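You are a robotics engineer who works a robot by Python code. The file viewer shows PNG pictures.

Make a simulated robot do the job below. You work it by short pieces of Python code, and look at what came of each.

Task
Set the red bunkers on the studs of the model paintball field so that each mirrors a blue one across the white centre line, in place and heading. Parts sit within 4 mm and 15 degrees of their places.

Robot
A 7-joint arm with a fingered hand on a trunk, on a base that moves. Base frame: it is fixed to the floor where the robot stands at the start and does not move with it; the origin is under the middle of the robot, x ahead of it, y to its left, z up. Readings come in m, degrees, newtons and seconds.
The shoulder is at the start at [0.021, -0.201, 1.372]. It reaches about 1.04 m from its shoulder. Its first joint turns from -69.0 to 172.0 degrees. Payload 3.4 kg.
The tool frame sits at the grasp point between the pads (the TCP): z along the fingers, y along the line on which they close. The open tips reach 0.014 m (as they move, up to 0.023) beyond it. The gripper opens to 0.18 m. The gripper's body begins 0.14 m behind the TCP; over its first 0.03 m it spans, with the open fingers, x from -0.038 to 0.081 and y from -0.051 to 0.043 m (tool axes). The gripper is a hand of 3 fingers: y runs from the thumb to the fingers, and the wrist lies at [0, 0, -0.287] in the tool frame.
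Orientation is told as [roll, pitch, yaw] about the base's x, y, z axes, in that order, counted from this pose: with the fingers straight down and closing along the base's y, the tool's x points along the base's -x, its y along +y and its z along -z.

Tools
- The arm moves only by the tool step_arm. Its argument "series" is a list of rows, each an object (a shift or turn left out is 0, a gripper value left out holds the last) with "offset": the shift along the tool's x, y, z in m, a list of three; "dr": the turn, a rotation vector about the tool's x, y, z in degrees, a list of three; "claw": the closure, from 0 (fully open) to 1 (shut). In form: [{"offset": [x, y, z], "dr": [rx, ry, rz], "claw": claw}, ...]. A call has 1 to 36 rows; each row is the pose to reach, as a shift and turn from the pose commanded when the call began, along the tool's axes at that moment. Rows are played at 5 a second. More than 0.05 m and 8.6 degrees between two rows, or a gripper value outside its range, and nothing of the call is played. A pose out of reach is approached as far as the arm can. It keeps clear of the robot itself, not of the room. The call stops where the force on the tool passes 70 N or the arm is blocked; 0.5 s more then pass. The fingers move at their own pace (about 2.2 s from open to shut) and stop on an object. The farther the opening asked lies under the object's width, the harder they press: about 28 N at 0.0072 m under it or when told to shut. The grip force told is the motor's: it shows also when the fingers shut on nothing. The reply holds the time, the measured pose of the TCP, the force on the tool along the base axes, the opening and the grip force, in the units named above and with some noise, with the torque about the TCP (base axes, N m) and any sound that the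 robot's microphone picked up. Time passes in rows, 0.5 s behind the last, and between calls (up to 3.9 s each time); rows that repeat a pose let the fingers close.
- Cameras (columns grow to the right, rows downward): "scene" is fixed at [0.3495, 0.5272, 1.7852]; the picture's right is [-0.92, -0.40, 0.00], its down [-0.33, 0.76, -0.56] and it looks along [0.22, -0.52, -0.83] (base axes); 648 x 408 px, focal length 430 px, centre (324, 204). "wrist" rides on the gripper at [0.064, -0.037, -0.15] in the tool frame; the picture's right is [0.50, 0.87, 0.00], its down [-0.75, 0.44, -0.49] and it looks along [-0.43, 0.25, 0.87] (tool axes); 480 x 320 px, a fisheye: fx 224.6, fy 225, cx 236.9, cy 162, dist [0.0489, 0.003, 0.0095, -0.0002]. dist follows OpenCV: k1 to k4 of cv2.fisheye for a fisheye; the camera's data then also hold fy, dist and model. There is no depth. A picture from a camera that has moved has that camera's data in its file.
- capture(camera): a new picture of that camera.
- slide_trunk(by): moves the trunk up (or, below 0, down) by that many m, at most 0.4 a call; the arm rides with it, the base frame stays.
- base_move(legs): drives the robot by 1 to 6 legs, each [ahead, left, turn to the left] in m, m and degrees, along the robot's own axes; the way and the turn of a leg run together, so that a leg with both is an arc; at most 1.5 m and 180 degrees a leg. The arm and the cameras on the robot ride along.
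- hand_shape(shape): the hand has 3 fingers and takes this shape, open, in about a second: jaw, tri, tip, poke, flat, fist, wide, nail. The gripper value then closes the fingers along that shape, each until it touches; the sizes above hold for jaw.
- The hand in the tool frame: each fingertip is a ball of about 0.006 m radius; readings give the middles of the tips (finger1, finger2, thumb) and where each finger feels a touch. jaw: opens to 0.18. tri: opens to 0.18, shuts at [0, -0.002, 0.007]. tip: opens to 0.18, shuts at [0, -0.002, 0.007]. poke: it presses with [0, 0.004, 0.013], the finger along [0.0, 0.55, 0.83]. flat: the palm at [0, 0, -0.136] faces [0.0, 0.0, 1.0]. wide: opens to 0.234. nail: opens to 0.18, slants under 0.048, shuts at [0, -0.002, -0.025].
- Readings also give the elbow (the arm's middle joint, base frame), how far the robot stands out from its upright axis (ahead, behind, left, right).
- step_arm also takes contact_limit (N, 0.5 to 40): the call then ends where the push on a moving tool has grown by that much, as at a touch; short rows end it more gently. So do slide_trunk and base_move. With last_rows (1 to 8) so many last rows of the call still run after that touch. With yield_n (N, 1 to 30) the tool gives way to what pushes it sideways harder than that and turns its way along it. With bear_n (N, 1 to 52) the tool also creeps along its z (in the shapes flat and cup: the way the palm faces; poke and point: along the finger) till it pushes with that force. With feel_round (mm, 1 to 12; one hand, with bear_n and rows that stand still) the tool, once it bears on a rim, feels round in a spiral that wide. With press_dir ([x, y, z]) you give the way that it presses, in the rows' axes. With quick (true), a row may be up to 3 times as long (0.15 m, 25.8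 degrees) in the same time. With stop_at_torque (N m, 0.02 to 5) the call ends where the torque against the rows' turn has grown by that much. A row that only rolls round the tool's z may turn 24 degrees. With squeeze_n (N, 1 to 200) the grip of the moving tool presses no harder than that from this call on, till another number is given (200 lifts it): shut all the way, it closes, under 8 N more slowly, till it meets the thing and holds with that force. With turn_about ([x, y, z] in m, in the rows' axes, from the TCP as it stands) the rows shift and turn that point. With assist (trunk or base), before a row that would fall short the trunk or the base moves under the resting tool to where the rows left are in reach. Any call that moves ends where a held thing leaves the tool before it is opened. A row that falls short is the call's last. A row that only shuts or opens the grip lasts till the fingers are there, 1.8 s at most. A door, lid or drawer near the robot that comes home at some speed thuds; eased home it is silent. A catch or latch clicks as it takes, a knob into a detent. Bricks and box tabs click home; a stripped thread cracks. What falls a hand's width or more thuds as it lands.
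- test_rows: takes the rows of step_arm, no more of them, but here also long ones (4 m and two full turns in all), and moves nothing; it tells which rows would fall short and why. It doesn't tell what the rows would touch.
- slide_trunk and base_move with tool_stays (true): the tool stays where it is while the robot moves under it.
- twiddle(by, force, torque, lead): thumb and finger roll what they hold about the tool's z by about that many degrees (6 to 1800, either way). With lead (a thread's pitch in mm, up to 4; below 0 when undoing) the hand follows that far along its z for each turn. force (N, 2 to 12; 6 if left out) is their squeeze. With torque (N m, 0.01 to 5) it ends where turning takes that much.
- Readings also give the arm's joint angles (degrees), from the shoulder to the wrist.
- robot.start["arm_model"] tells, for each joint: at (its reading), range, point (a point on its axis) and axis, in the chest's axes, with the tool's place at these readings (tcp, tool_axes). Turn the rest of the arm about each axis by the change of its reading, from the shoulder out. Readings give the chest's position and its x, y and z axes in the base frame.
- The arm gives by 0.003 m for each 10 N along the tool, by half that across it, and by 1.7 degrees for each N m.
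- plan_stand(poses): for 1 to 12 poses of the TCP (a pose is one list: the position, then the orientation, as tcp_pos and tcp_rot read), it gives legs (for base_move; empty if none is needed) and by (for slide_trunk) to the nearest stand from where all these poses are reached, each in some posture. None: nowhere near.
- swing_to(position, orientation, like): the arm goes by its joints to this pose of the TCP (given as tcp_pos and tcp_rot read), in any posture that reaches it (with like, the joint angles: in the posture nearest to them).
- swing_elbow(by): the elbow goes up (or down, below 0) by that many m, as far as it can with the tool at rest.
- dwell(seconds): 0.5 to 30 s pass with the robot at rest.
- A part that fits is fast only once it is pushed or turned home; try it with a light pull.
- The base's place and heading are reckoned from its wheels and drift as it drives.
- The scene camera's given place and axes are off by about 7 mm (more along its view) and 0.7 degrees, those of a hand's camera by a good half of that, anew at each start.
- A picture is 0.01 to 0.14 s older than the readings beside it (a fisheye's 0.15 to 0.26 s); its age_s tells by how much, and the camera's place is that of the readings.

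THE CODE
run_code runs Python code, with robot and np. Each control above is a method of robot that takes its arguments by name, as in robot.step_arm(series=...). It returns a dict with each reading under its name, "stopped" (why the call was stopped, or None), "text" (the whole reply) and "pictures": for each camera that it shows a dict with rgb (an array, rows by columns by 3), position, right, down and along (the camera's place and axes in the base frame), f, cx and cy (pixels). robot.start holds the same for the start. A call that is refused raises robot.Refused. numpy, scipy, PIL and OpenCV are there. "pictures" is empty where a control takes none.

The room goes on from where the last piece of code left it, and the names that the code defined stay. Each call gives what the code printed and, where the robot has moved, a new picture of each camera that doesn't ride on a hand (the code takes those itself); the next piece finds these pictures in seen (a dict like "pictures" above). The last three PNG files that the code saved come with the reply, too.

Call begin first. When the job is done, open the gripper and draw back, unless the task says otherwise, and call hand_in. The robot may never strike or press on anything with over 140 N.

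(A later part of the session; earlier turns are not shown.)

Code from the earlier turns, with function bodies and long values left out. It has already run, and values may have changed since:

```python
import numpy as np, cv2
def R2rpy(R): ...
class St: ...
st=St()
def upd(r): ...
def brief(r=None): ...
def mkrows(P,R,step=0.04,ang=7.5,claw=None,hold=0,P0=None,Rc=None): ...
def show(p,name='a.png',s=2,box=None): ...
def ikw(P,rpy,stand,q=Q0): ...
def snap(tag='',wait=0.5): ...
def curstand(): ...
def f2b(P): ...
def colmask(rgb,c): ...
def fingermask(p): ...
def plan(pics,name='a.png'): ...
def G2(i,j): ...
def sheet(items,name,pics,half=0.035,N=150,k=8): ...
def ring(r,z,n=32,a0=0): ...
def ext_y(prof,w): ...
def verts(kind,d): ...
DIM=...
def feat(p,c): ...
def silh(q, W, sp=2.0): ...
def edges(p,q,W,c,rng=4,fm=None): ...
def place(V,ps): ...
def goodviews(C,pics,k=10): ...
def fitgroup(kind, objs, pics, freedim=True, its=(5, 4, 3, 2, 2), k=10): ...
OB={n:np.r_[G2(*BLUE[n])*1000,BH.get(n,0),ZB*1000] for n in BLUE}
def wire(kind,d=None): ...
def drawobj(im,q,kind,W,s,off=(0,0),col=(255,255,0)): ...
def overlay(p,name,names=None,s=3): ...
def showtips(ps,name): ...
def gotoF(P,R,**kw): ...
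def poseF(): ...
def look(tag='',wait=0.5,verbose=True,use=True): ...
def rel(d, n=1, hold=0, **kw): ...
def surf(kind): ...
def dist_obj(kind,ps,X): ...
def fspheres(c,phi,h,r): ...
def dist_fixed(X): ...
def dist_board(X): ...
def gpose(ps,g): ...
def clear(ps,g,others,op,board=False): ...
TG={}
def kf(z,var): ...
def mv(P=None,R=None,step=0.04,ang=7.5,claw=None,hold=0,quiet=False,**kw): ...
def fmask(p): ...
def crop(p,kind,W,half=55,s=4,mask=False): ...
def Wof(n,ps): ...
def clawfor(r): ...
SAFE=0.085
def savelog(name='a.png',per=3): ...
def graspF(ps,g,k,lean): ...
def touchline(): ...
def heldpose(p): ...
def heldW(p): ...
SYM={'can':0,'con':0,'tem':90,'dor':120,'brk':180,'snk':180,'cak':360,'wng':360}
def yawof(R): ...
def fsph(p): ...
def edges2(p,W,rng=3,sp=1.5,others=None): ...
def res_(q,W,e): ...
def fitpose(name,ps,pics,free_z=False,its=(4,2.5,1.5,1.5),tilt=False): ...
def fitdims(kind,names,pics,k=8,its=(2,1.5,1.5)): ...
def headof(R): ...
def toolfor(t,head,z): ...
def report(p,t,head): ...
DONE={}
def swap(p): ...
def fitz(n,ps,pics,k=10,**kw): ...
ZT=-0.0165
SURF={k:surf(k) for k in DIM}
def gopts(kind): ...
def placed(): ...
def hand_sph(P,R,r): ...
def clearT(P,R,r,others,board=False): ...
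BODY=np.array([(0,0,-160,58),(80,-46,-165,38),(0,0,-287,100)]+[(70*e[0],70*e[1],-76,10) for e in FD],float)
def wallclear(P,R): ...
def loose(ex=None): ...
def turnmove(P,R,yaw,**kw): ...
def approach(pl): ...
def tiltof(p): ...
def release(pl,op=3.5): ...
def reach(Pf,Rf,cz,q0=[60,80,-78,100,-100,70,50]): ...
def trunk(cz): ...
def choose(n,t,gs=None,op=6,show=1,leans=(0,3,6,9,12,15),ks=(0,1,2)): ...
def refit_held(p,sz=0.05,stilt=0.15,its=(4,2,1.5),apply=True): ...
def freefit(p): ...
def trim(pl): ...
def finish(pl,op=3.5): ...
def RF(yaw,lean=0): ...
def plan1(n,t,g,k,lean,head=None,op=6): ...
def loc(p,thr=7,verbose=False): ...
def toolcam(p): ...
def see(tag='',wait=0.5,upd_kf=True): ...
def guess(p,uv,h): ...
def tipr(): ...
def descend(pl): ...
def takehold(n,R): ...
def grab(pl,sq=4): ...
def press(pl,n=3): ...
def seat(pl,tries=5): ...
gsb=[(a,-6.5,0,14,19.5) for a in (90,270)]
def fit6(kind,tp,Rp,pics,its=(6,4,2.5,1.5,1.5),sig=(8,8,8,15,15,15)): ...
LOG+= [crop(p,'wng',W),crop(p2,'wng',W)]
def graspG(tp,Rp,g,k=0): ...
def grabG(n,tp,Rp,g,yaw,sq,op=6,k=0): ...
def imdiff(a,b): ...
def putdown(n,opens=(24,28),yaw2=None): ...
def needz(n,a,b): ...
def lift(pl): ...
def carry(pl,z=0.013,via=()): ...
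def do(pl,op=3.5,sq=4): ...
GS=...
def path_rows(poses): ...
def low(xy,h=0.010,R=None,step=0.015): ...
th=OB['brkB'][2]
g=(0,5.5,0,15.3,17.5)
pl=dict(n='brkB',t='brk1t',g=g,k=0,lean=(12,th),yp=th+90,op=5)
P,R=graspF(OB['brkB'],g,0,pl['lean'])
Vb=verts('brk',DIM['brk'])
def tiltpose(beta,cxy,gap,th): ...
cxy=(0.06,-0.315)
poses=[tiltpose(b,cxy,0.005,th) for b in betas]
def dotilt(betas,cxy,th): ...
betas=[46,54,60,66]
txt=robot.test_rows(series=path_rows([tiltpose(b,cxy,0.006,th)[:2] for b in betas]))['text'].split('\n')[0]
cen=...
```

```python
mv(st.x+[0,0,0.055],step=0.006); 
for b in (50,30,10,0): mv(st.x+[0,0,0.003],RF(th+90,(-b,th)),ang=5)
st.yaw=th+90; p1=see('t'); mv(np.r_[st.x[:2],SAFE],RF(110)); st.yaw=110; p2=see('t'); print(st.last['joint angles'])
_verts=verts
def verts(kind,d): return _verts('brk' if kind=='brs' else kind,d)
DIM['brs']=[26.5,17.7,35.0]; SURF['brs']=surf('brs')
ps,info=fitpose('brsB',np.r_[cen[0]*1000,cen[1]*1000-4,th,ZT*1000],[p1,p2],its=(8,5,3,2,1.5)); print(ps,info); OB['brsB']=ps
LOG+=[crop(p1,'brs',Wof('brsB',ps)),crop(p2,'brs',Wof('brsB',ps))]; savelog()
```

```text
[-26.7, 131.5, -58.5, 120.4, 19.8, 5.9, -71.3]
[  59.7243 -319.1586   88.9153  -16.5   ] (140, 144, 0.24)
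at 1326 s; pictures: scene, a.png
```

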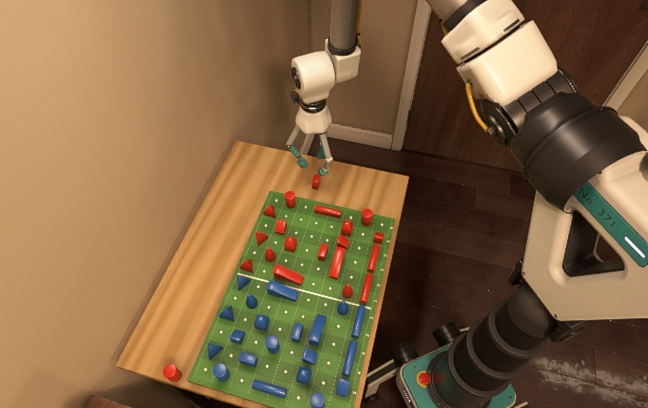

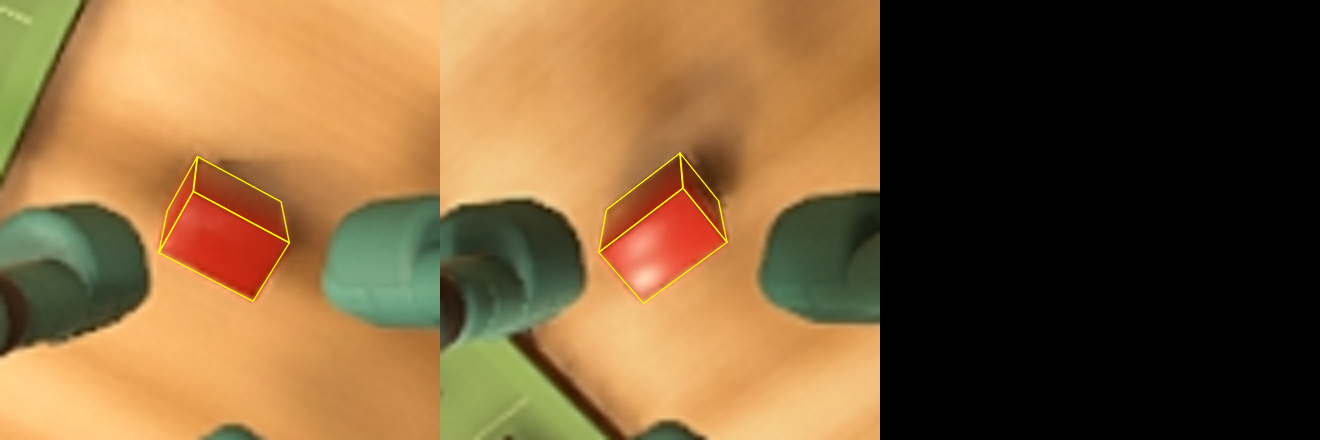

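```python
def natural(Pf,yaw,seed=[45,100,-80,110,-95,50,0]):
    mv(np.r_[st.x[:2],0.2],step=0.03)
    Pb=f2b(Pf); rp=R2rpy(st.FR@RF(yaw)); q,e=ikw(Pb,rp,curstand(),seed); print(q.round(0),e)
    r=upd(robot.swing_to(position=[float(a) for a in Pb],orientation=[float(a) for a in rp],like=[float(a) for a in q])); print(r['joint angles'],r['stopped'])
    st.x,st.Rc=poseF(); st.P=np.ones(3)*4; st.yaw=yaw; st.moved=True; see('t')
natural([0.06,-0.28,0.2],130)
th=OB['brsB'][2]; g=(0,4.7,0,17,17.5); pl=dict(n='brsB',t='brk1t',g=g,k=0,lean=(12,th),yp=th+90,op=5)
try:
    approach(pl); grab(pl,3.5)
    mv(st.x+[0,0,0.005],step=0.002)
    for k in range(2):
        p=see('held',1.5); print(refit_held(p,0.3,3),tiltof(p),tipr(),st.last['finger_force'])
    LOG.append(crop(p,'brs',heldW(p)))
finally: savelog()
```

```text
[ 38. 118. -67. 111. -76.  60.  -8.] 1.474083011696581e-16
[36.8, 119.5, -65.2, 112.8, -75.9, 59.4, -6.5] None
brsB refit [ 0.2  0.4 -0.6 -0. ] (176, 182, 0.27) J [25.8, 100.7, -67.1, 105.2, -100.9, 57.1, -36.9]
 at grip, err [ 0.9 -0.1 -0.1] 2 F [0.6, -0.8, 0.1]
 gap 0.0185 ff 3.1 F [0.3, 0.5, -0.7] r [14.9 16.1 14.4] ['touch: [[0.0079, 0.0066, 0.0066], [-0.01, 0.0076, 0.0068], [0.0002, -0.0091, 0.0081]]']
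 moved [ 0.5 -0.   0.3 -0. ] (103, 106, 0.22)
  in hand [-0.4  1.  24.4] free dz -1.1 rot [-3.2 -0.2] (99, 104, 0.09)
(array([ 0.5, -1.5,  0.2]), array([-2.9, -1.8,  0.3]), (95, 106, 0.12), array([ 0.1,  2.5, 24.5])) [-1.8  2.9] [14.  16.4 14.4] 2.9
(array([ 0.1, -0. , -0. ]), array([-0.1, -0.1,  0.4]), (99, 109, 0.12), array([ 0.2,  2.6, 24.6])) [-1.9  3. ] [14.  16.4 14.4] 4.1
at 1348 s; pictures: scene, a.png
```

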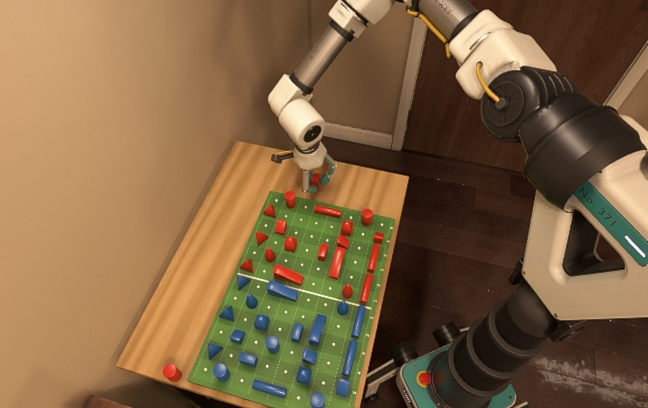

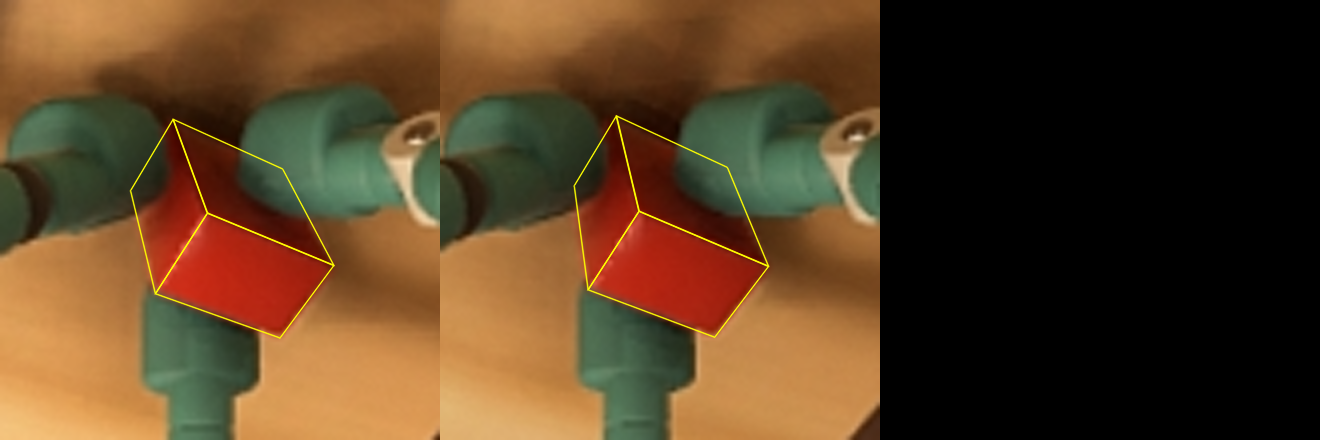

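```python
Vb=verts('brs',DIM['brs'])
def dotilt(betas,cxy,th):
    for b in betas:
        P,R,_,_=tiltpose(b,cxy,0.006,th); r=mv(P,R,step=0.005,ang=2.0)
        if r['stopped']: raise RuntimeError('stopped')
        p=see('held'); h=refit_held(p,0.3,2); W=heldW(p); print(b,h[2],h[3],'part tilt %.1f'%np.degrees(np.arccos(heldpose(p)[1][2,2])),'low %.1f'%((W[:,2].min()-ZT)*1000),tipr(),st.last['joint angles'])
        if h[2][0]<30: LOG.append(crop(p,st.held[:3],heldW(p))); raise RuntimeError('fit')
    LOG.append(crop(p,st.held[:3],heldW(p))); return p
betas=[0,12,24,36,48,59]; print(tiltpose(59,cxy,0.0,th)[2:]); txt=robot.test_rows(series=path_rows([tiltpose(b,cxy,0.006,th)[:2] for b in betas]))['text'].split('\n')[0]; print(txt)
assert txt.startswith('every')
try:
    p=dotilt(betas,cxy,th)
    r=mv(st.x+[0,0,-0.010],step=0.001,contact_limit=1.5,quiet=True); print(r['stopped'],r['force'])
    p=see('held',upd_kf=False); print(refit_held(p,0.3,2),(heldW(p)[:,2].min()-ZT)*1000,touchline())
    cen=heldW(p).mean(0)
    for r_ in (19,22,25): mv(claw=clawfor(r_),hold=2)
    st.held=None; p=see('t'); show(p,'b.png',2); print(touchline(),st.last['force'])
finally: savelog()
```

```text
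(8.1, 26.5)
every row is in reach
0 (104, 106, 0.17) [-0.   2.6 24.6] part tilt 8.2 low 6.6 [14.4 15.6 14.4] [26.9, 103.8, -77.6, 100.8, -84.3, 38.8, -54.2]
12 (104, 106, 0.24) [-0.2  2.7 24.5] part tilt 20.4 low 5.8 [13.3 16.9 14.4] [35.0, 106.8, -94.1, 98.2, -54.3, 28.3, -86.9]
24 (97, 104, 0.25) [-0.3  2.3 24.6] part tilt 33.9 low 5.9 [13.3 16.5 14.4] [52.0, 107.7, -114.2, 94.4, -27.3, 31.6, -117.6]
36 (96, 103, 0.17) [-0.6  2.2 24.7] part tilt 45.5 low 5.2 [13.3 16.5 14.4] [63.9, 106.8, -129.3, 88.5, -8.6, 40.8, -137.4]
48 (95, 101, 0.19) [-0.9  2.4 24.6] part tilt 57.1 low 5.0 [14.3 16.5 14.4] [67.9, 99.5, -144.5, 79.9, 15.8, 54.9, -157.5]
59 (97, 105, 0.16) [-0.7  2.3 24.7] part tilt 68.0 low 4.9 [14.9 16.5 14.4] [53.0, 87.3, -147.2, 70.8, 39.1, 74.9, -171.7]
stopped in row 9: the force on the tool changed by as much as was asked; the commanded pose now lies on the row's line, as far along as the tool got [-0.6, -0.4, 0.6]
(array([-0.3, -0.1,  0. ]), array([ 0.1,  0.2, -0.1]), (94, 104, 0.13), array([-1.1,  2.3, 24.7])) -1.5340257598208535 ['touch: [[0.0083, 0.0065, 0.0071], [-0.0099, 0.0077, 0.0077], [0.0002, -0.0094, 0.0081]]']
  few studs 5
[] [-0.5, -0.1, -0.2]
at 1369 s; pictures: scene, b.png, a.png
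```

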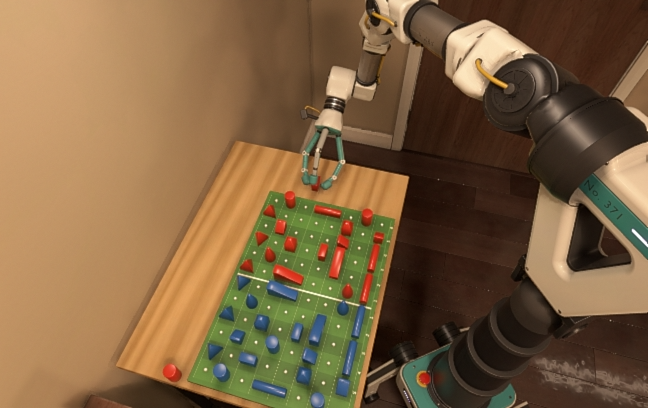

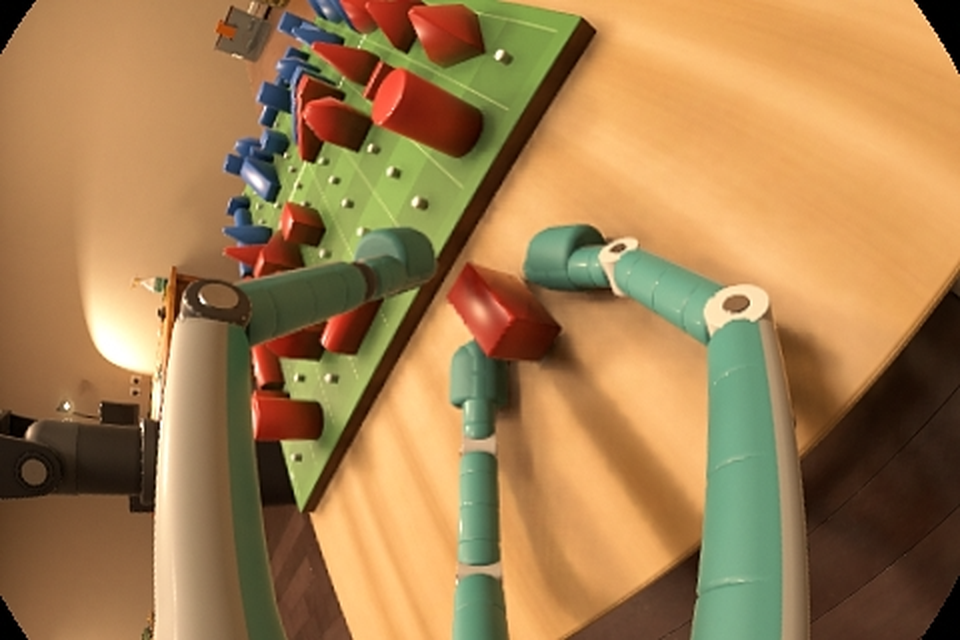

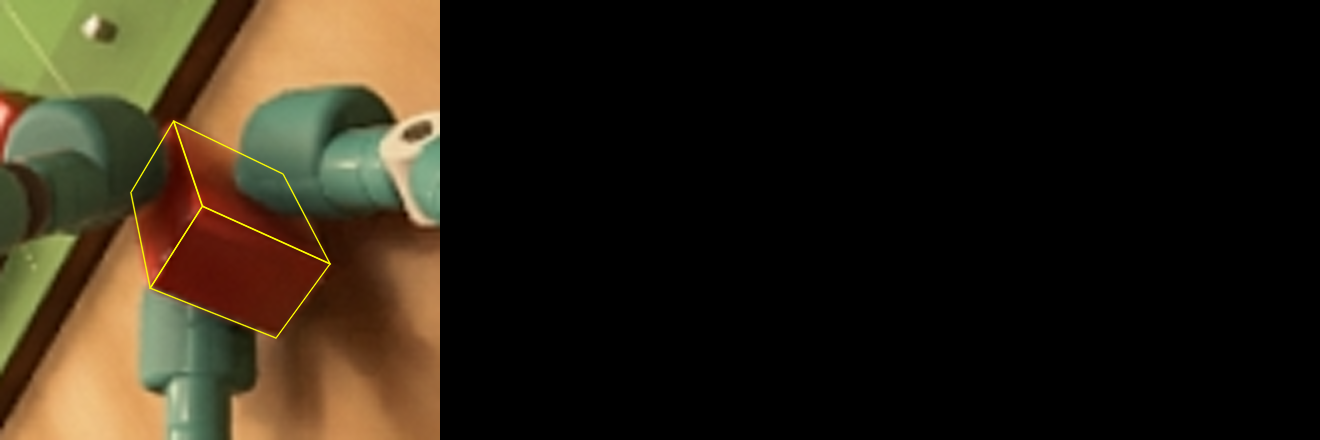

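```python
mv(st.x+[0,0,0.055],step=0.006)
for b in (45,30,15): mv(st.x+[0,0,0.003],RF(th+90,(-b,th)),ang=5)
natural([0.06,-0.28,0.2],130); mv([0.06,-0.32,SAFE]); p1=see('t'); mv([0.06,-0.32,0.07],RF(70)); st.yaw=70; p2=see('t')
del OB['brsB']
ps,info=fitpose('brkB',np.r_[cen[0]*1000,cen[1]*1000-4,th,ZT*1000],[p1,p2],its=(8,5,3,2,1.5)); print(ps,info); OB['brkB']=ps
LOG+=[crop(p1,'brk',Wof('brkB',ps)),crop(p2,'brk',Wof('brkB',ps))]; savelog()
for g in gsb+[(a,5.5,0,15,17.5) for a in (0,180)]: print(g,clearT(*graspF(TG['brk1t'],g,0,0),g[4]+3.5,placed()))
pl=choose('brkB','brk1t',gs=[(a,5.5,0,15,17.5) for a in (0,180)],ks=(0,),show=4,op=5)
```

```text
[ 37. 117. -67. 111. -77.  58.  -7.] 1.9470772305125766e-16
[35.3, 118.7, -65.8, 112.6, -76.2, 57.4, -6.2] None
[  59.2646 -316.4954   91.264   -16.4998] (158, 166, 0.19)
(90, -6.5, 0, 14, 19.5) (-4.1, 'canC')
(270, -6.5, 0, 14, 19.5) (0.3, 'cakA')
(0, 5.5, 0, 15, 17.5) (9.2, 'stud')
(180, 5.5, 0, 15, 17.5) (8.6, 'canC')
(18.0, {'n': 'brkB', 't': 'brk1t', 'g': (0, 5.5, 0, 15.0, 17.5), 'k': 0, 'lean': 0, 'yp': 181.3, 'yt': 90.0, 'head': 0.0, 'cp': (19.8, 'board'), 'ct': (9.2, 'stud'), 'wall': 198, 'op': 5})
(17.4, {'n': 'brkB', 't': 'brk1t', 'g': (0, 5.5, 0, 15.0, 17.5), 'k': 0, 'lean': 0, 'yp': 181.3, 'yt': 270.0, 'head': 180.0, 'cp': (19.8, 'board'), 'ct': (8.6, 'canC'), 'wall': 198, 'op': 5})
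at 1386 s; pictures: scene, a.png
```

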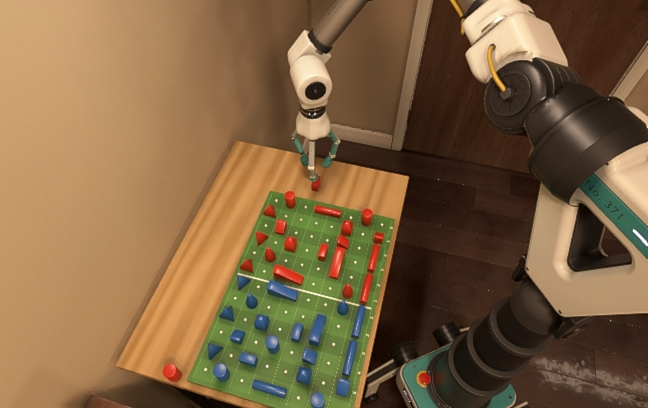

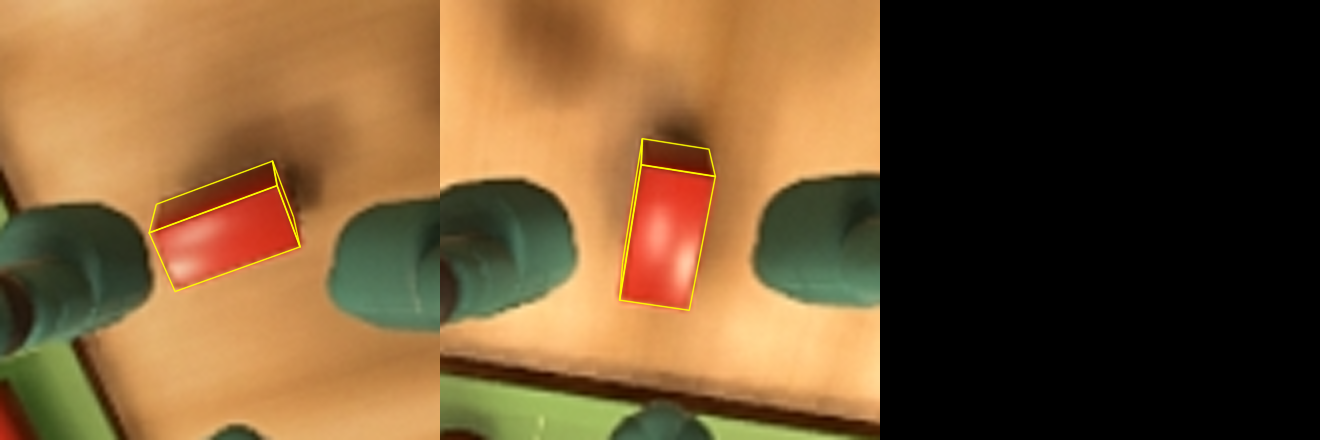

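```python
do(pl,3.5,3.5)
```

```text
brkB refit [-0.  -0.6 -0.4 -0. ] (173, 174, 0.18) J [32.3, 103.1, -82.0, 100.4, -85.6, 40.0, -56.4]
 at grip, err [ 0.4 -0.3  0.5] 0 F [-0.3, -0.5, 0.1]
 gap 0.0153 ff 3.6 F [0.1, -0.7, -0.3] r [16.9 15.1 11.8] ['touch: [[0.0088, 0.0088, 0.0071], [-0.0092, 0.0078, 0.0065], [0.0005, -0.0067, 0.0068]]']
 moved [ 1.1 -5.1  1.   0. ] (103, 103, 0.11)
  in hand [ 0.5 10.4 22.4] free dz 0.1 rot [-0.  -1.5] (102, 102, 0.09)
 up (82, 85, 0.2) [ 0.6 10.6 22.4] free dz -0.1 rot [ 0.9 -2. ] (101, 102, 0.09) [16.9 15.6 11.8] 3.4
 up (98, 98, 0.17) [ 0.7 10.8 22.4] free dz -0.1 rot [-0.3 -2.3] (93, 93, 0.09) [16.9 15.6 11.8] 3.4
 carry at 50
 over (96, 97, 0.24) [ 0.3 11.  22.4] (array([-0.3, -0.3, 48.8]), -1.4) free dz -0.5 rot [-1.5 -2.1] (97, 99, 0.13)
 hover (99, 104, 0.26) [ 0.3 11.1 22.4] (array([-0.7, -0.2, 13.1]), -0.4) free dz -0.6 rot [-2.5 -0.2] (81, 87, 0.11)
 low (97, 104, 0.28) [ 0.3 11.  22.4] (array([-0.1,  0.2,  5.1]), -0.5) 0
 down (98, 107, 0.18) [ 0.6 11.  22.4] (array([ 0.1,  0.7, -5.1]), -0.2) F [-0.8, -0.6, 0.6] stopped
 press (93, 96, 0.2) [ 0.3 11.6 22.4] (array([-0.2,  1.1, -5.9]), 0.3) F [-0.8, 0.2, 3.3] free dz 0.7 rot [-1.9 -1.3] (91, 104, 0.13)
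 open r [21.7 21.6 22.7] [] [0.1, 0.2, -0.5]
 PLACED brkB brk1t off [-0.5  0.2] head 0.5 (251, 283, 0.2) | free: dz -0.6 tilt [-1.8  0.1] (257, 292, 0.17)
at 1425 s; pictures: scene, a.png
```

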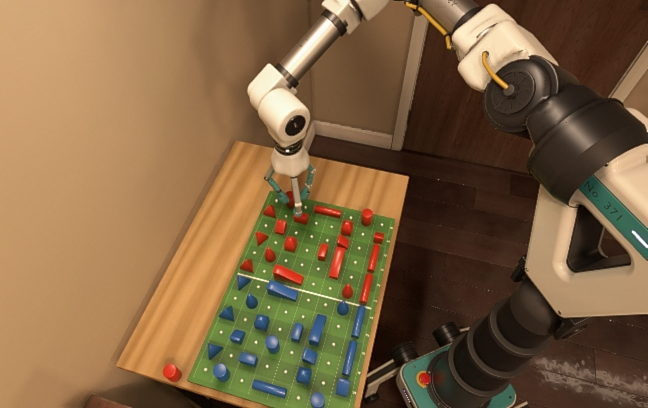

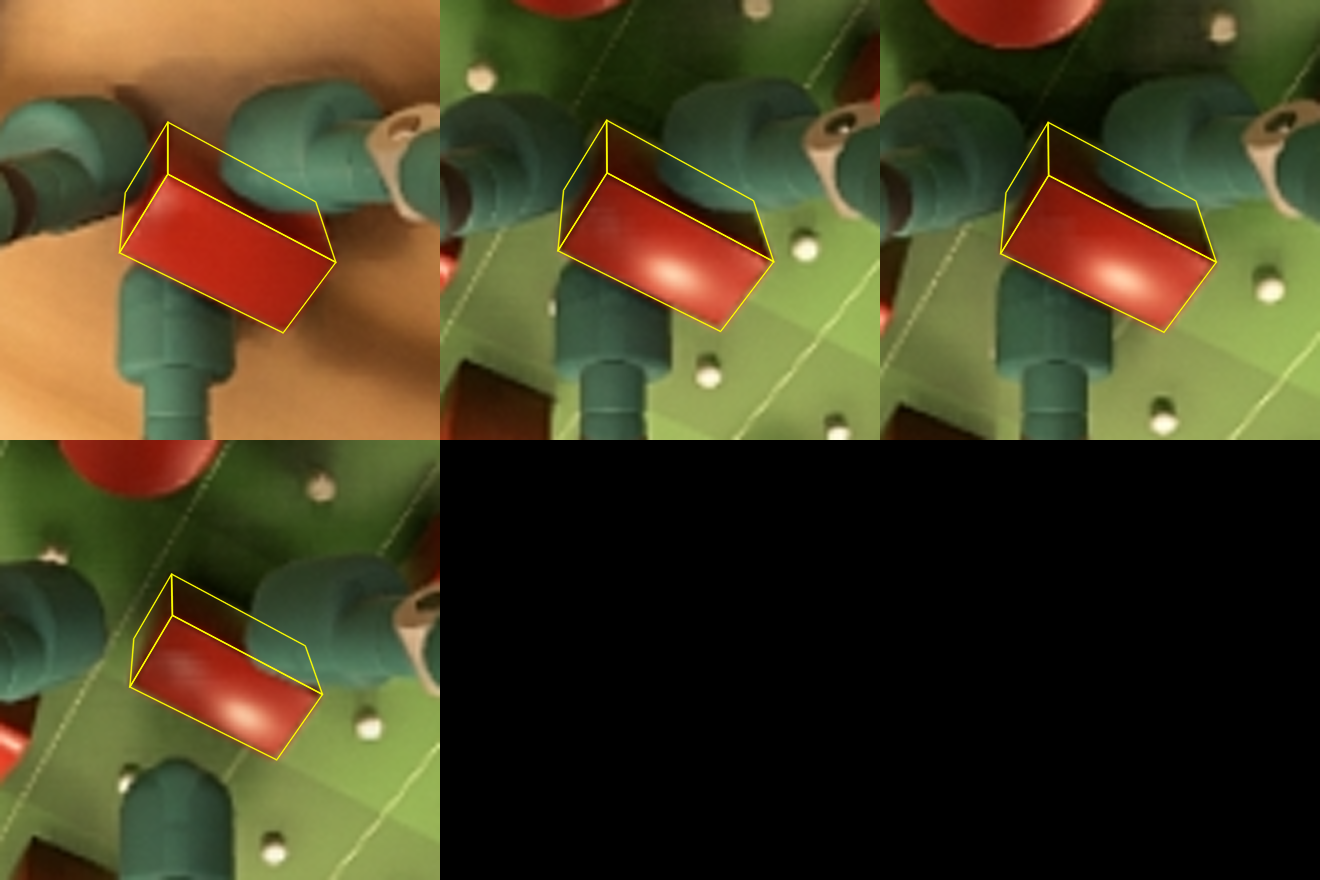

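```python
trunk(1.30)
pl=choose('canA','can3t',gs=GS['can'],show=3)
P,R=graspF(OB['canA'],pl['g'],pl['k'],pl['lean'])
rows=mkrows(np.r_[P[:2],SAFE],R,0.04,7,None,0,st.x,st.Rc)+path_rows([(np.r_[P[:2],z],R) for z in (0.05,P[2])])
txt=robot.test_rows(series=rows)['text']; print(txt); assert txt.startswith('every')
try:
    approach(pl); grab(pl,5); lift(pl)
    low((0.222,0.21),0.014); low((0.222,-0.146),0.014,step=0.02)
    finish(pl,3.5)
finally: savelog()
```

```text
trunk [0.1103, 0.0965, 1.3039] [36.8, 100.7, -60.7, 111.4, -90.8, 64.5, 52.7] err [-0.2 -0.2 -0.6]
(18.9, {'n': 'canA', 't': 'can3t', 'g': (20, 0, 0, 22.0, 20), 'k': 0, 'lean': 0, 'yp': 110.6, 'yt': 100.0, 'head': 350.0, 'cp': (14.6, 'board'), 'ct': (9.0, 'brkA'), 'wall': 55, 'op': 6})
(18.8, {'n': 'canA', 't': 'can3t', 'g': (10, 0, 0, 22.0, 20), 'k': 0, 'lean': 0, 'yp': 100.6, 'yt': 100.0, 'head': 0.0, 'cp': (18.5, 'board'), 'ct': (9.0, 'brkA'), 'wall': 65, 'op': 6})
(18.8, {'n': 'canA', 't': 'can3t', 'g': (20, 0, 0, 22.0, 20), 'k': 0, 'lean': 0, 'yp': 110.6, 'yt': 150.0, 'head': 40.0, 'cp': (14.6, 'board'), 'ct': (7.1, 'brkB'), 'wall': 55, 'op': 6})
every row is in reach
fingertips at the last pose, as now bent (base frame): [[0.745, 0.423, 0.821], [0.728, 0.455, 0.82], [0.765, 0.455, 0.821]]
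canA refit [-0.1 -0.   0.  -0. ] (173, 194, 0.19) J [67.4, 24.8, -58.9, 44.9, -119.8, 89.0, 32.6]
  few studs 5
  few studs 5
 at grip, err [-0.3  0.1  0.3] 0 F [0.3, -0.5, -0.2]
  few studs 5
 gap 0.0232 ff 5.0 F [-0.2, 0.0, -0.6] r [18.9 17.1 18.4] ['touch: [[0.0119, 0.0073, 0.0071], [-0.012, 0.0067, 0.0078], [0.0005, -0.0138, 0.0065]]']
 moved [0.3 0.3 0.  0. ] (95, 101, 0.18)
  in hand [ 0.2 -0.5 29.3] free dz -0.4 rot [-1.  -1.4] (95, 101, 0.07)
  few studs 5
 up (97, 104, 0.15) [ 0.4 -0.8 29.3] free dz -0.4 rot [-0.8 -1. ] (94, 102, 0.07) [18.9 17.3 18.4] 5.2
  few studs 5
 up (94, 101, 0.18) [ 0.5 -0.9 29.2] free dz -0.3 rot [-0.7 -0.9] (95, 102, 0.08) [18.9 17.3 18.4] 5.4
 carry at 50
 over (97, 99, 0.19) [ 0.7 -1.2 29.3] (array([-0.5,  1.3, 50.1]), 0.0) free dz -0.9 rot [ 0.  -0.3] (95, 99, 0.09)
 hover (100, 100, 0.16) [ 0.6 -1.9 29.3] (array([ 1.8, -0.1, 13.2]), 0.0) free dz -0.9 rot [-1.   0.6] (99, 99, 0.1)
 low (98, 100, 0.14) [ 0.7 -1.9 29.3] (array([ 0. , -0. ,  5.3]), 0.0) 0
 down (95, 99, 0.13) [ 0.6 -1.5 29.3] (array([ 0. ,  0.3, -4.7]), 0.0) F [0.5, -1.0, 1.6] stopped
 press (102, 102, 0.1) [ 0.6 -1.3 29.3] (array([-0. ,  0.4, -5. ]), 0.1) F [-0.8, -0.6, 3.0] free dz -0.2 rot [-0.3  0.2] (101, 101, 0.09)
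 open r [24.  24.1 24. ] [] [1.0, 0.3, 0.1]
 PLACED canA can3t off [-0.4  0.3] head -0.0 (309, 315, 0.17) | free: dz -1.2 tilt [-0.5 -0.3] (314, 317, 0.13)
at 1468 s; pictures: scene, a.png
```

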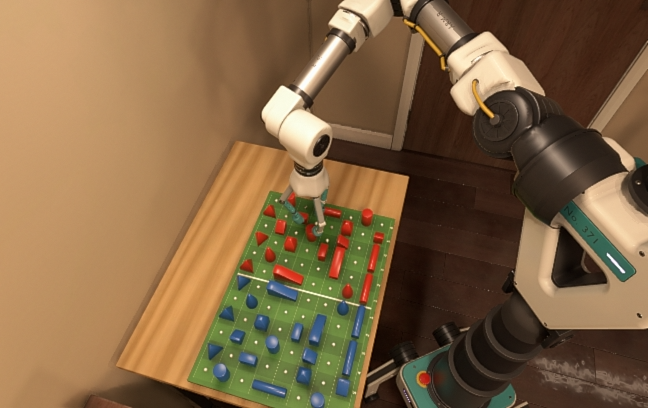

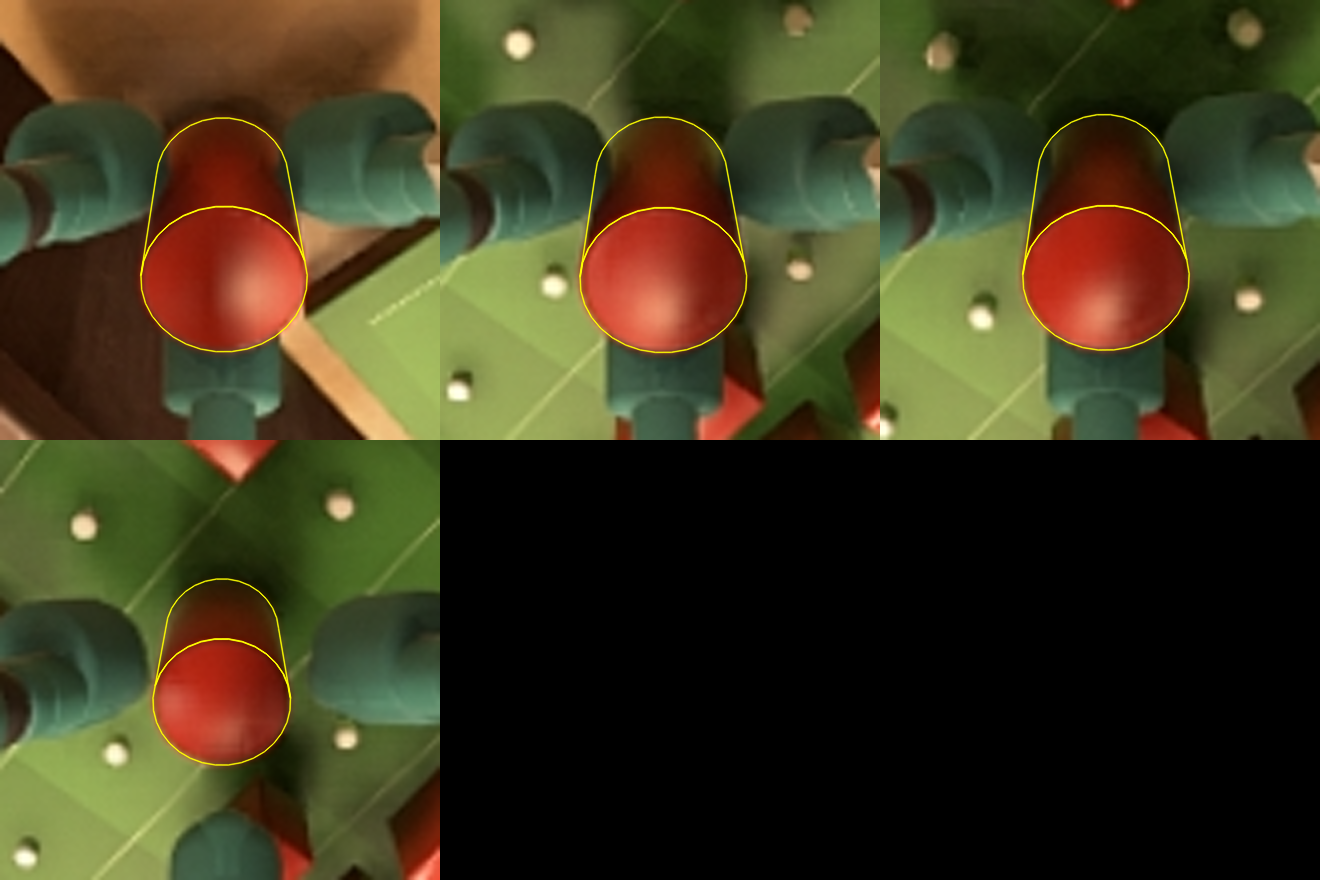

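```python
mv(np.r_[st.x[:2],0.11]); trunk(1.41); mv(claw=0.0,hold=8)
FIN=[]
for P,yaw in [((0.08,-0.08,0.10),90),((0.10,-0.2,0.10),60),((-0.06,-0.2,0.10),60),((-0.08,-0.06,0.10),100),((-0.08,-0.08,0.10),170),((0.08,-0.08,0.10),170),((0.06,-0.2,0.10),200),((-0.06,-0.18,0.10),250),((-0.06,-0.04,0.10),270),((0.08,-0.04,0.10),270),((0.08,0.14,0.10),270),((-0.07,0.14,0.10),270),((-0.07,0.16,0.10),180),((0.08,0.16,0.10),180),((0.08,0.12,0.10),70),((-0.07,0.12,0.10),70),((0.0,-0.02,0.10),20),((0.0,-0.16,0.10),10)]:
    turnmove(np.array(P),RF(yaw),yaw); p=loc(snap('fin')); st.moved=False
    if p['n']>=8: kf(p['tcpF'],0.3); FIN.append(p)
print(len(FIN),[p['n'] for p in FIN])
for t,n in DONE.items():
    b=t[:4]; r,ri=fitz(n,OB[n],FIN,k=12,tilt=True); bl,bi=fitz(b,OB[b],FIN,k=12,tilt=True); s=SYM[n[:3]]
    dh=((r[2]+bl[2]+s/2)%s-s/2) if s else 0
    print(t,n,'d(u,v) %5.1f %5.1f'%(r[0]-bl[0],r[1]+bl[1]),'dz %4.1f'%(r[3]-bl[3]),'head %5.1f'%dh,'tilt',r[4:].round(1),ri,'| blue off',(bl[:4]-OB[b]).round(1),bi)
```

```text
trunk [0.1084, 0.0947, 1.4089] [30.7, 90.9, -62.9, 115.4, -105.1, 60.8, 57.0] err [ 0.1  0.  -1.2]
18 [26, 20, 22, 27, 21, 27, 19, 16, 26, 22, 25, 23, 23, 24, 23, 19, 30, 27]
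can2t canC d(u,v)   0.6  -0.2 dz -0.1 head   0.0 tilt [ 0.2 -0. ] (826, 852, 0.19) | blue off [ 0.1 -0.2  0.   0.3] (496, 553, 0.23)
cak2t cakB d(u,v)   0.3  -0.6 dz  0.1 head   2.8 tilt [-0.5 -0.2] (608, 710, 0.14) | blue off [ 0.  -0.3  0.2  0.5] (436, 606, 0.17)
cak1t cakC d(u,v)   0.0  -0.2 dz -0.1 head  -0.6 tilt [ 0.1 -0.2] (496, 540, 0.21) | blue off [ 0.2 -0.   0.3  0.1] (382, 537, 0.23)
cak3t cakA d(u,v)  -0.2   0.0 dz  0.3 head   0.4 tilt [-0.3 -0.6] (521, 563, 0.21) | blue off [ 0.2 -0.3 -0.3  0.2] (455, 553, 0.2)
dor3t dorB d(u,v)   0.5  -1.1 dz -0.1 head  -3.5 tilt [-0.3  0.6] (688, 745, 0.22) | blue off [-0.1 -0.3 -0.1  0. ] (582, 759, 0.24)
dor1t dorC d(u,v)   0.8  -0.6 dz  0.0 head  -2.2 tilt [ 0.2 -0.4] (423, 471, 0.17) | blue off [-0.  -0.5  0.5 -0.2] (403, 508, 0.18)
wng2t wngA d(u,v)  -0.5  -1.0 dz  0.1 head  -0.5 tilt [-0.8 -0.2] (1036, 1204, 0.16) | blue off [ 0.1 -0.2  0.1  0.2] (933, 1399, 0.2)
snk1t snkC d(u,v)   0.5   0.2 dz  0.3 head   0.4 tilt [0.1 0.2] (901, 957, 0.19) | blue off [0.3 0.2 0.  0.1] (649, 797, 0.23)
snk2t snkA d(u,v)   0.3  -0.3 dz -0.4 head  -0.4 tilt [0.4 0.7] (848, 948, 0.21) | blue off [-0.1 -0.2 -0.2  0.2] (685, 813, 0.26)
snk3t snkB d(u,v)   0.2  -0.1 dz -0.3 head  -0.1 tilt [0.6 1.1] (867, 1043, 0.26) | blue off [ 0.1 -0.5  0.2  0.3] (738, 922, 0.24)
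brk2t brkA d(u,v)   0.2  -0.9 dz  0.2 head   0.0 tilt [-0.3 -0.6] (784, 831, 0.16) | blue off [ 0.1 -0.2 -0.2  0.3] (611, 801, 0.2)
wng1t wngB d(u,v)  -0.1  -0.6 dz  0.3 head  -0.6 tilt [-0.1 -0. ] (1087, 1248, 0.15) | blue off [ 0.1 -0.4  0.2  0.1] (770, 1015, 0.17)
con1t conA d(u,v)  -0.3  -0.9 dz -0.1 head   0.0 tilt [-0.7 -0.2] (693, 755, 0.22) | blue off [ 0.2 -0.2 -0.   0.3] (607, 714, 0.16)
tem1t temA d(u,v)   0.4  -0.1 dz  0.6 head  -0.0 tilt [ 0.1 -0.4] (701, 810, 0.19) | blue off [ 0.4 -0.3  0.6  0.6] (651, 888, 0.19)
can1t canB d(u,v)   0.0   0.4 dz -0.1 head   0.0 tilt [ 0.2 -0.2] (757, 801, 0.17) | blue off [ 0.2 -0.2  0.   0.4] (532, 705, 0.22)
tem2t temB d(u,v)   0.5  -0.3 dz  0.0 head   1.1 tilt [-0.1 -0. ] (819, 912, 0.23) | blue off [-0.  -0.3  0.4  0.4] (723, 882, 0.23)
con2t conB d(u,v)  -0.8  -0.3 dz -0.2 head   0.0 tilt [-0.4  0. ] (638, 676, 0.18) | blue off [ 0.2 -0.2 -0.   0.3] (671, 749, 0.18)
dor2t dorA d(u,v)  -0.5  -0.3 dz -0.0 head   1.9 tilt [0.2 0.7] (522, 545, 0.22) | blue off [-0.1 -0.2  0.3 -0.2] (628, 741, 0.2)
brk1t brkB d(u,v)  -0.6  -0.5 dz  0.1 head   0.7 tilt [0.4 0.6] (809, 882, 0.2) | blue off [ 0.2 -0.7  0.6  0.3] (585, 754, 0.22)
can3t canA d(u,v)  -0.4  -0.1 dz  0.1 head   0.0 tilt [-0.1 -0. ] (987, 1029, 0.16) | blue off [ 0.2 -0.3  0.   0.2] (760, 925, 0.19)
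at 1517 s; pictures: scene
```

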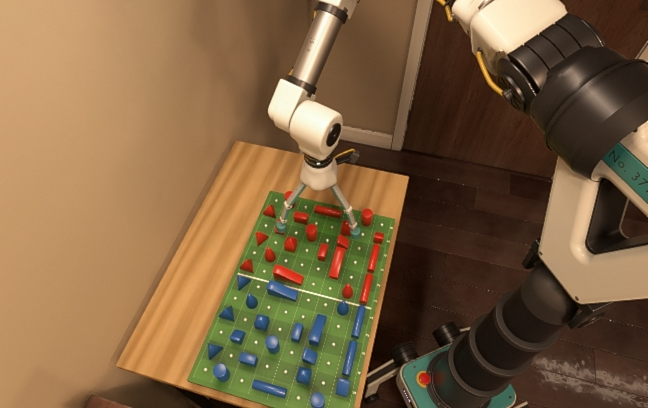

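```python
import inspect
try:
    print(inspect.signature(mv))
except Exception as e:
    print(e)
print(st.x)
r=mv(np.r_[st.x[:2],0.25])
print(st.x)
try:
    brief(r)
except Exception as e:
    print(e, type(r))
```

```text
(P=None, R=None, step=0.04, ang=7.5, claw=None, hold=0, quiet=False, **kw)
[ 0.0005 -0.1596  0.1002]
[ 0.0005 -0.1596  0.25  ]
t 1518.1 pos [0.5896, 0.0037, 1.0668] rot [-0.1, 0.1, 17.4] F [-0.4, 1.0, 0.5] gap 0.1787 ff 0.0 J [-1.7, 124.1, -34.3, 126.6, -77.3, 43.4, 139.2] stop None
at 1518 s; pictures: scene
```

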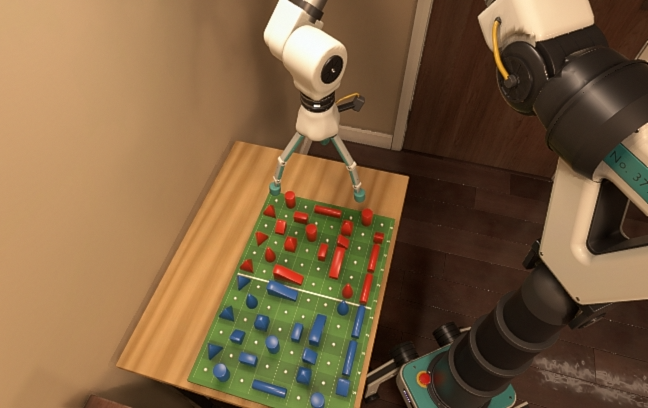

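```python
from PIL import Image
p=robot.capture(camera='wrist')['pictures']['wrist']
Image.fromarray(p['rgb']).resize((1440,960),Image.LANCZOS).save('w_final.png')
r=mv([0.0,-0.38,0.28])
brief(r)
p=robot.capture(camera='scene')['pictures']['scene']
im=Image.fromarray(p['rgb']).crop((150,160,430,408))
im.resize((im.width*4,im.height*4),Image.LANCZOS).save('s_final.png')
```

```text
t 1520.6 pos [0.6178, -0.2123, 1.0964] rot [-0.1, 0.1, 17.6] F [-0.1, -0.3, 0.0] gap 0.1787 ff 0.1 J [29.8, 136.3, -79.9, 116.3, -60.8, 43.1, 89.6] stop None
at 1521 s; pictures: scene, w_final.png, s_final.png
```

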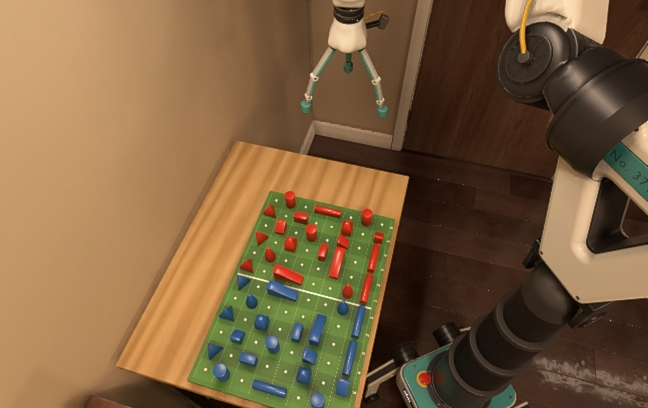

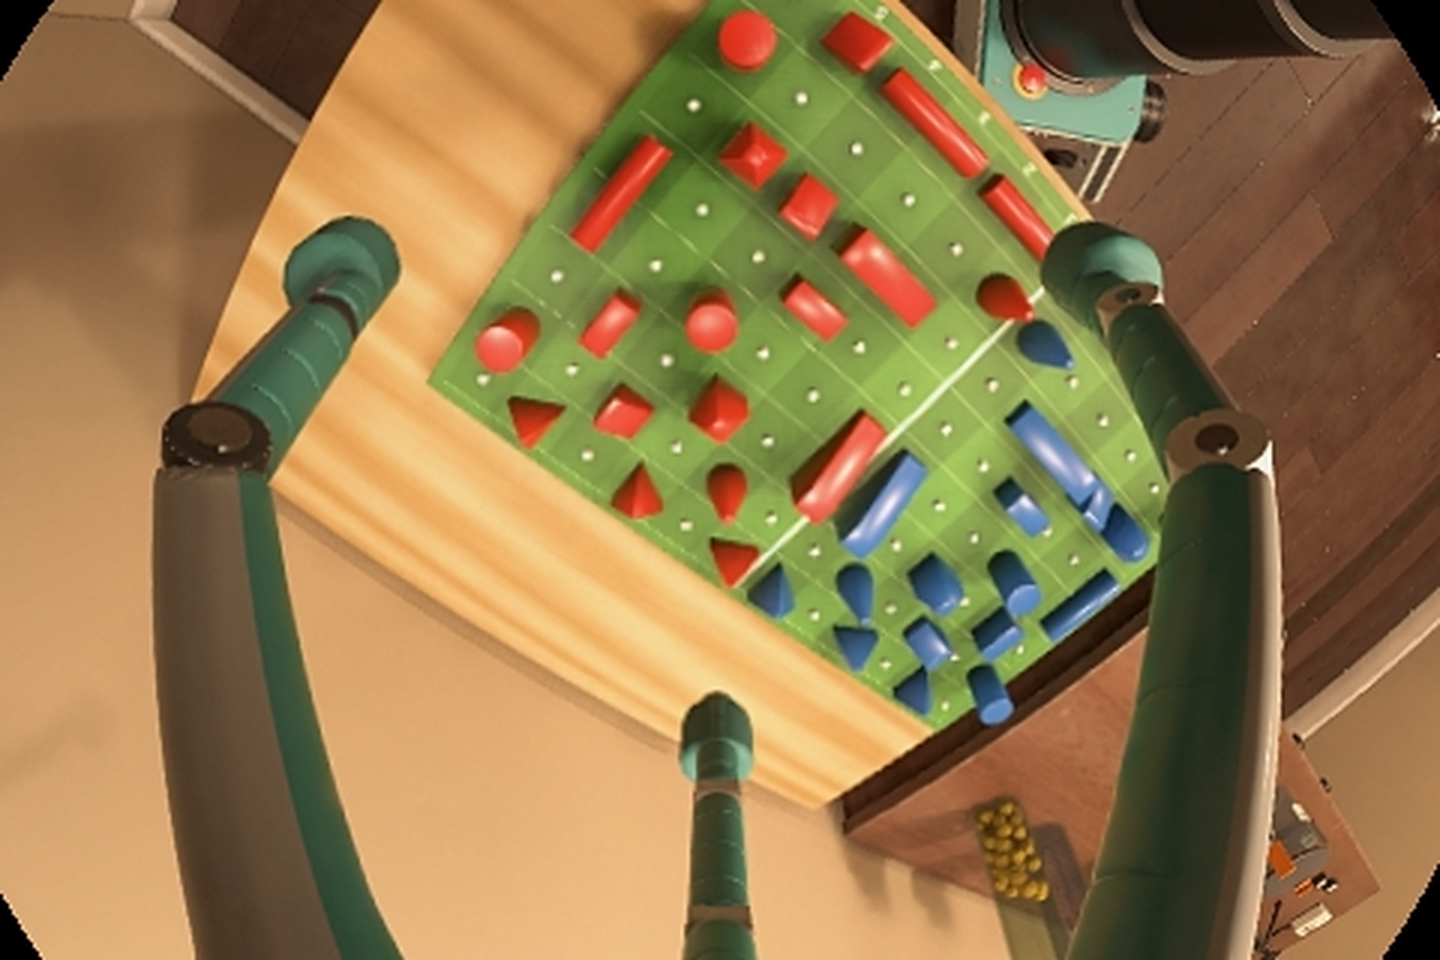

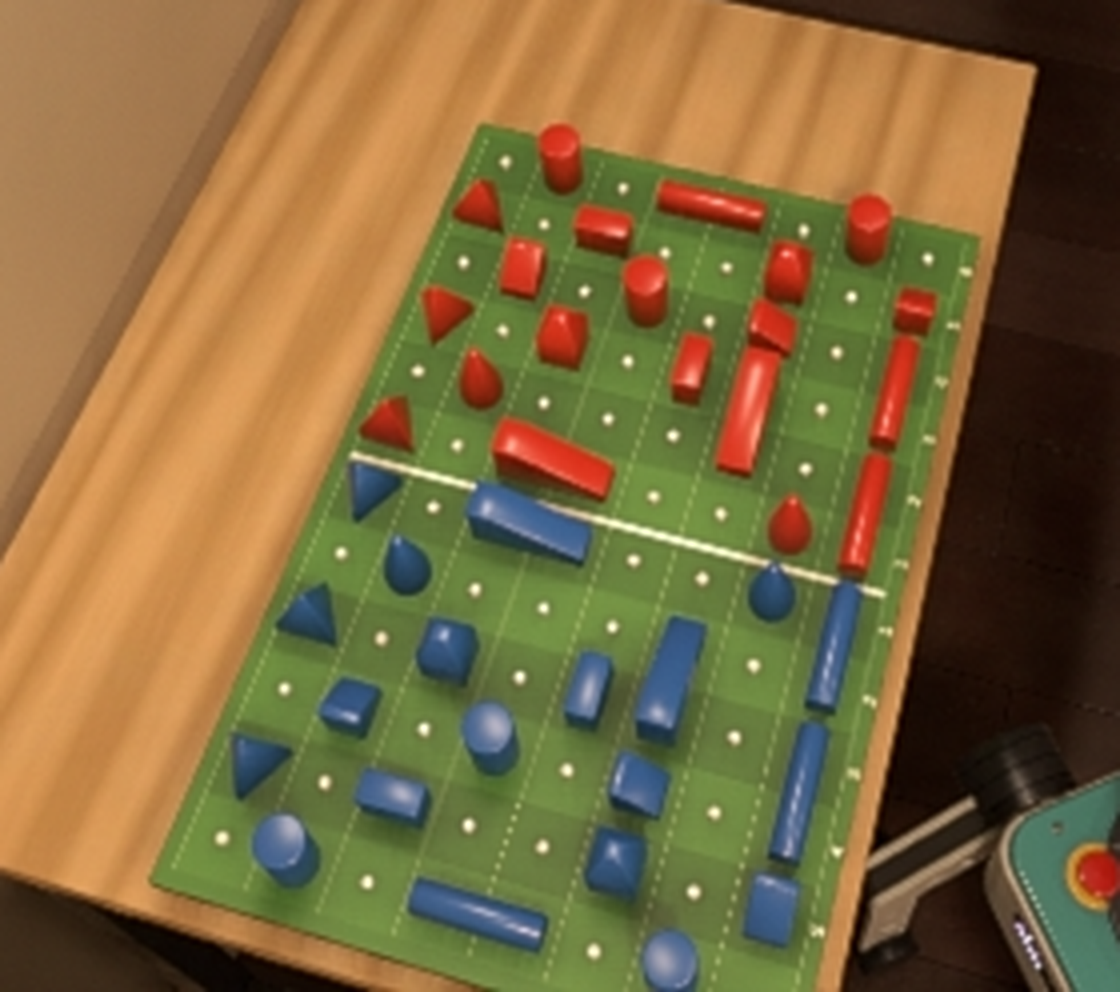

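Request:
hand_in()

```text
Handed in.
```

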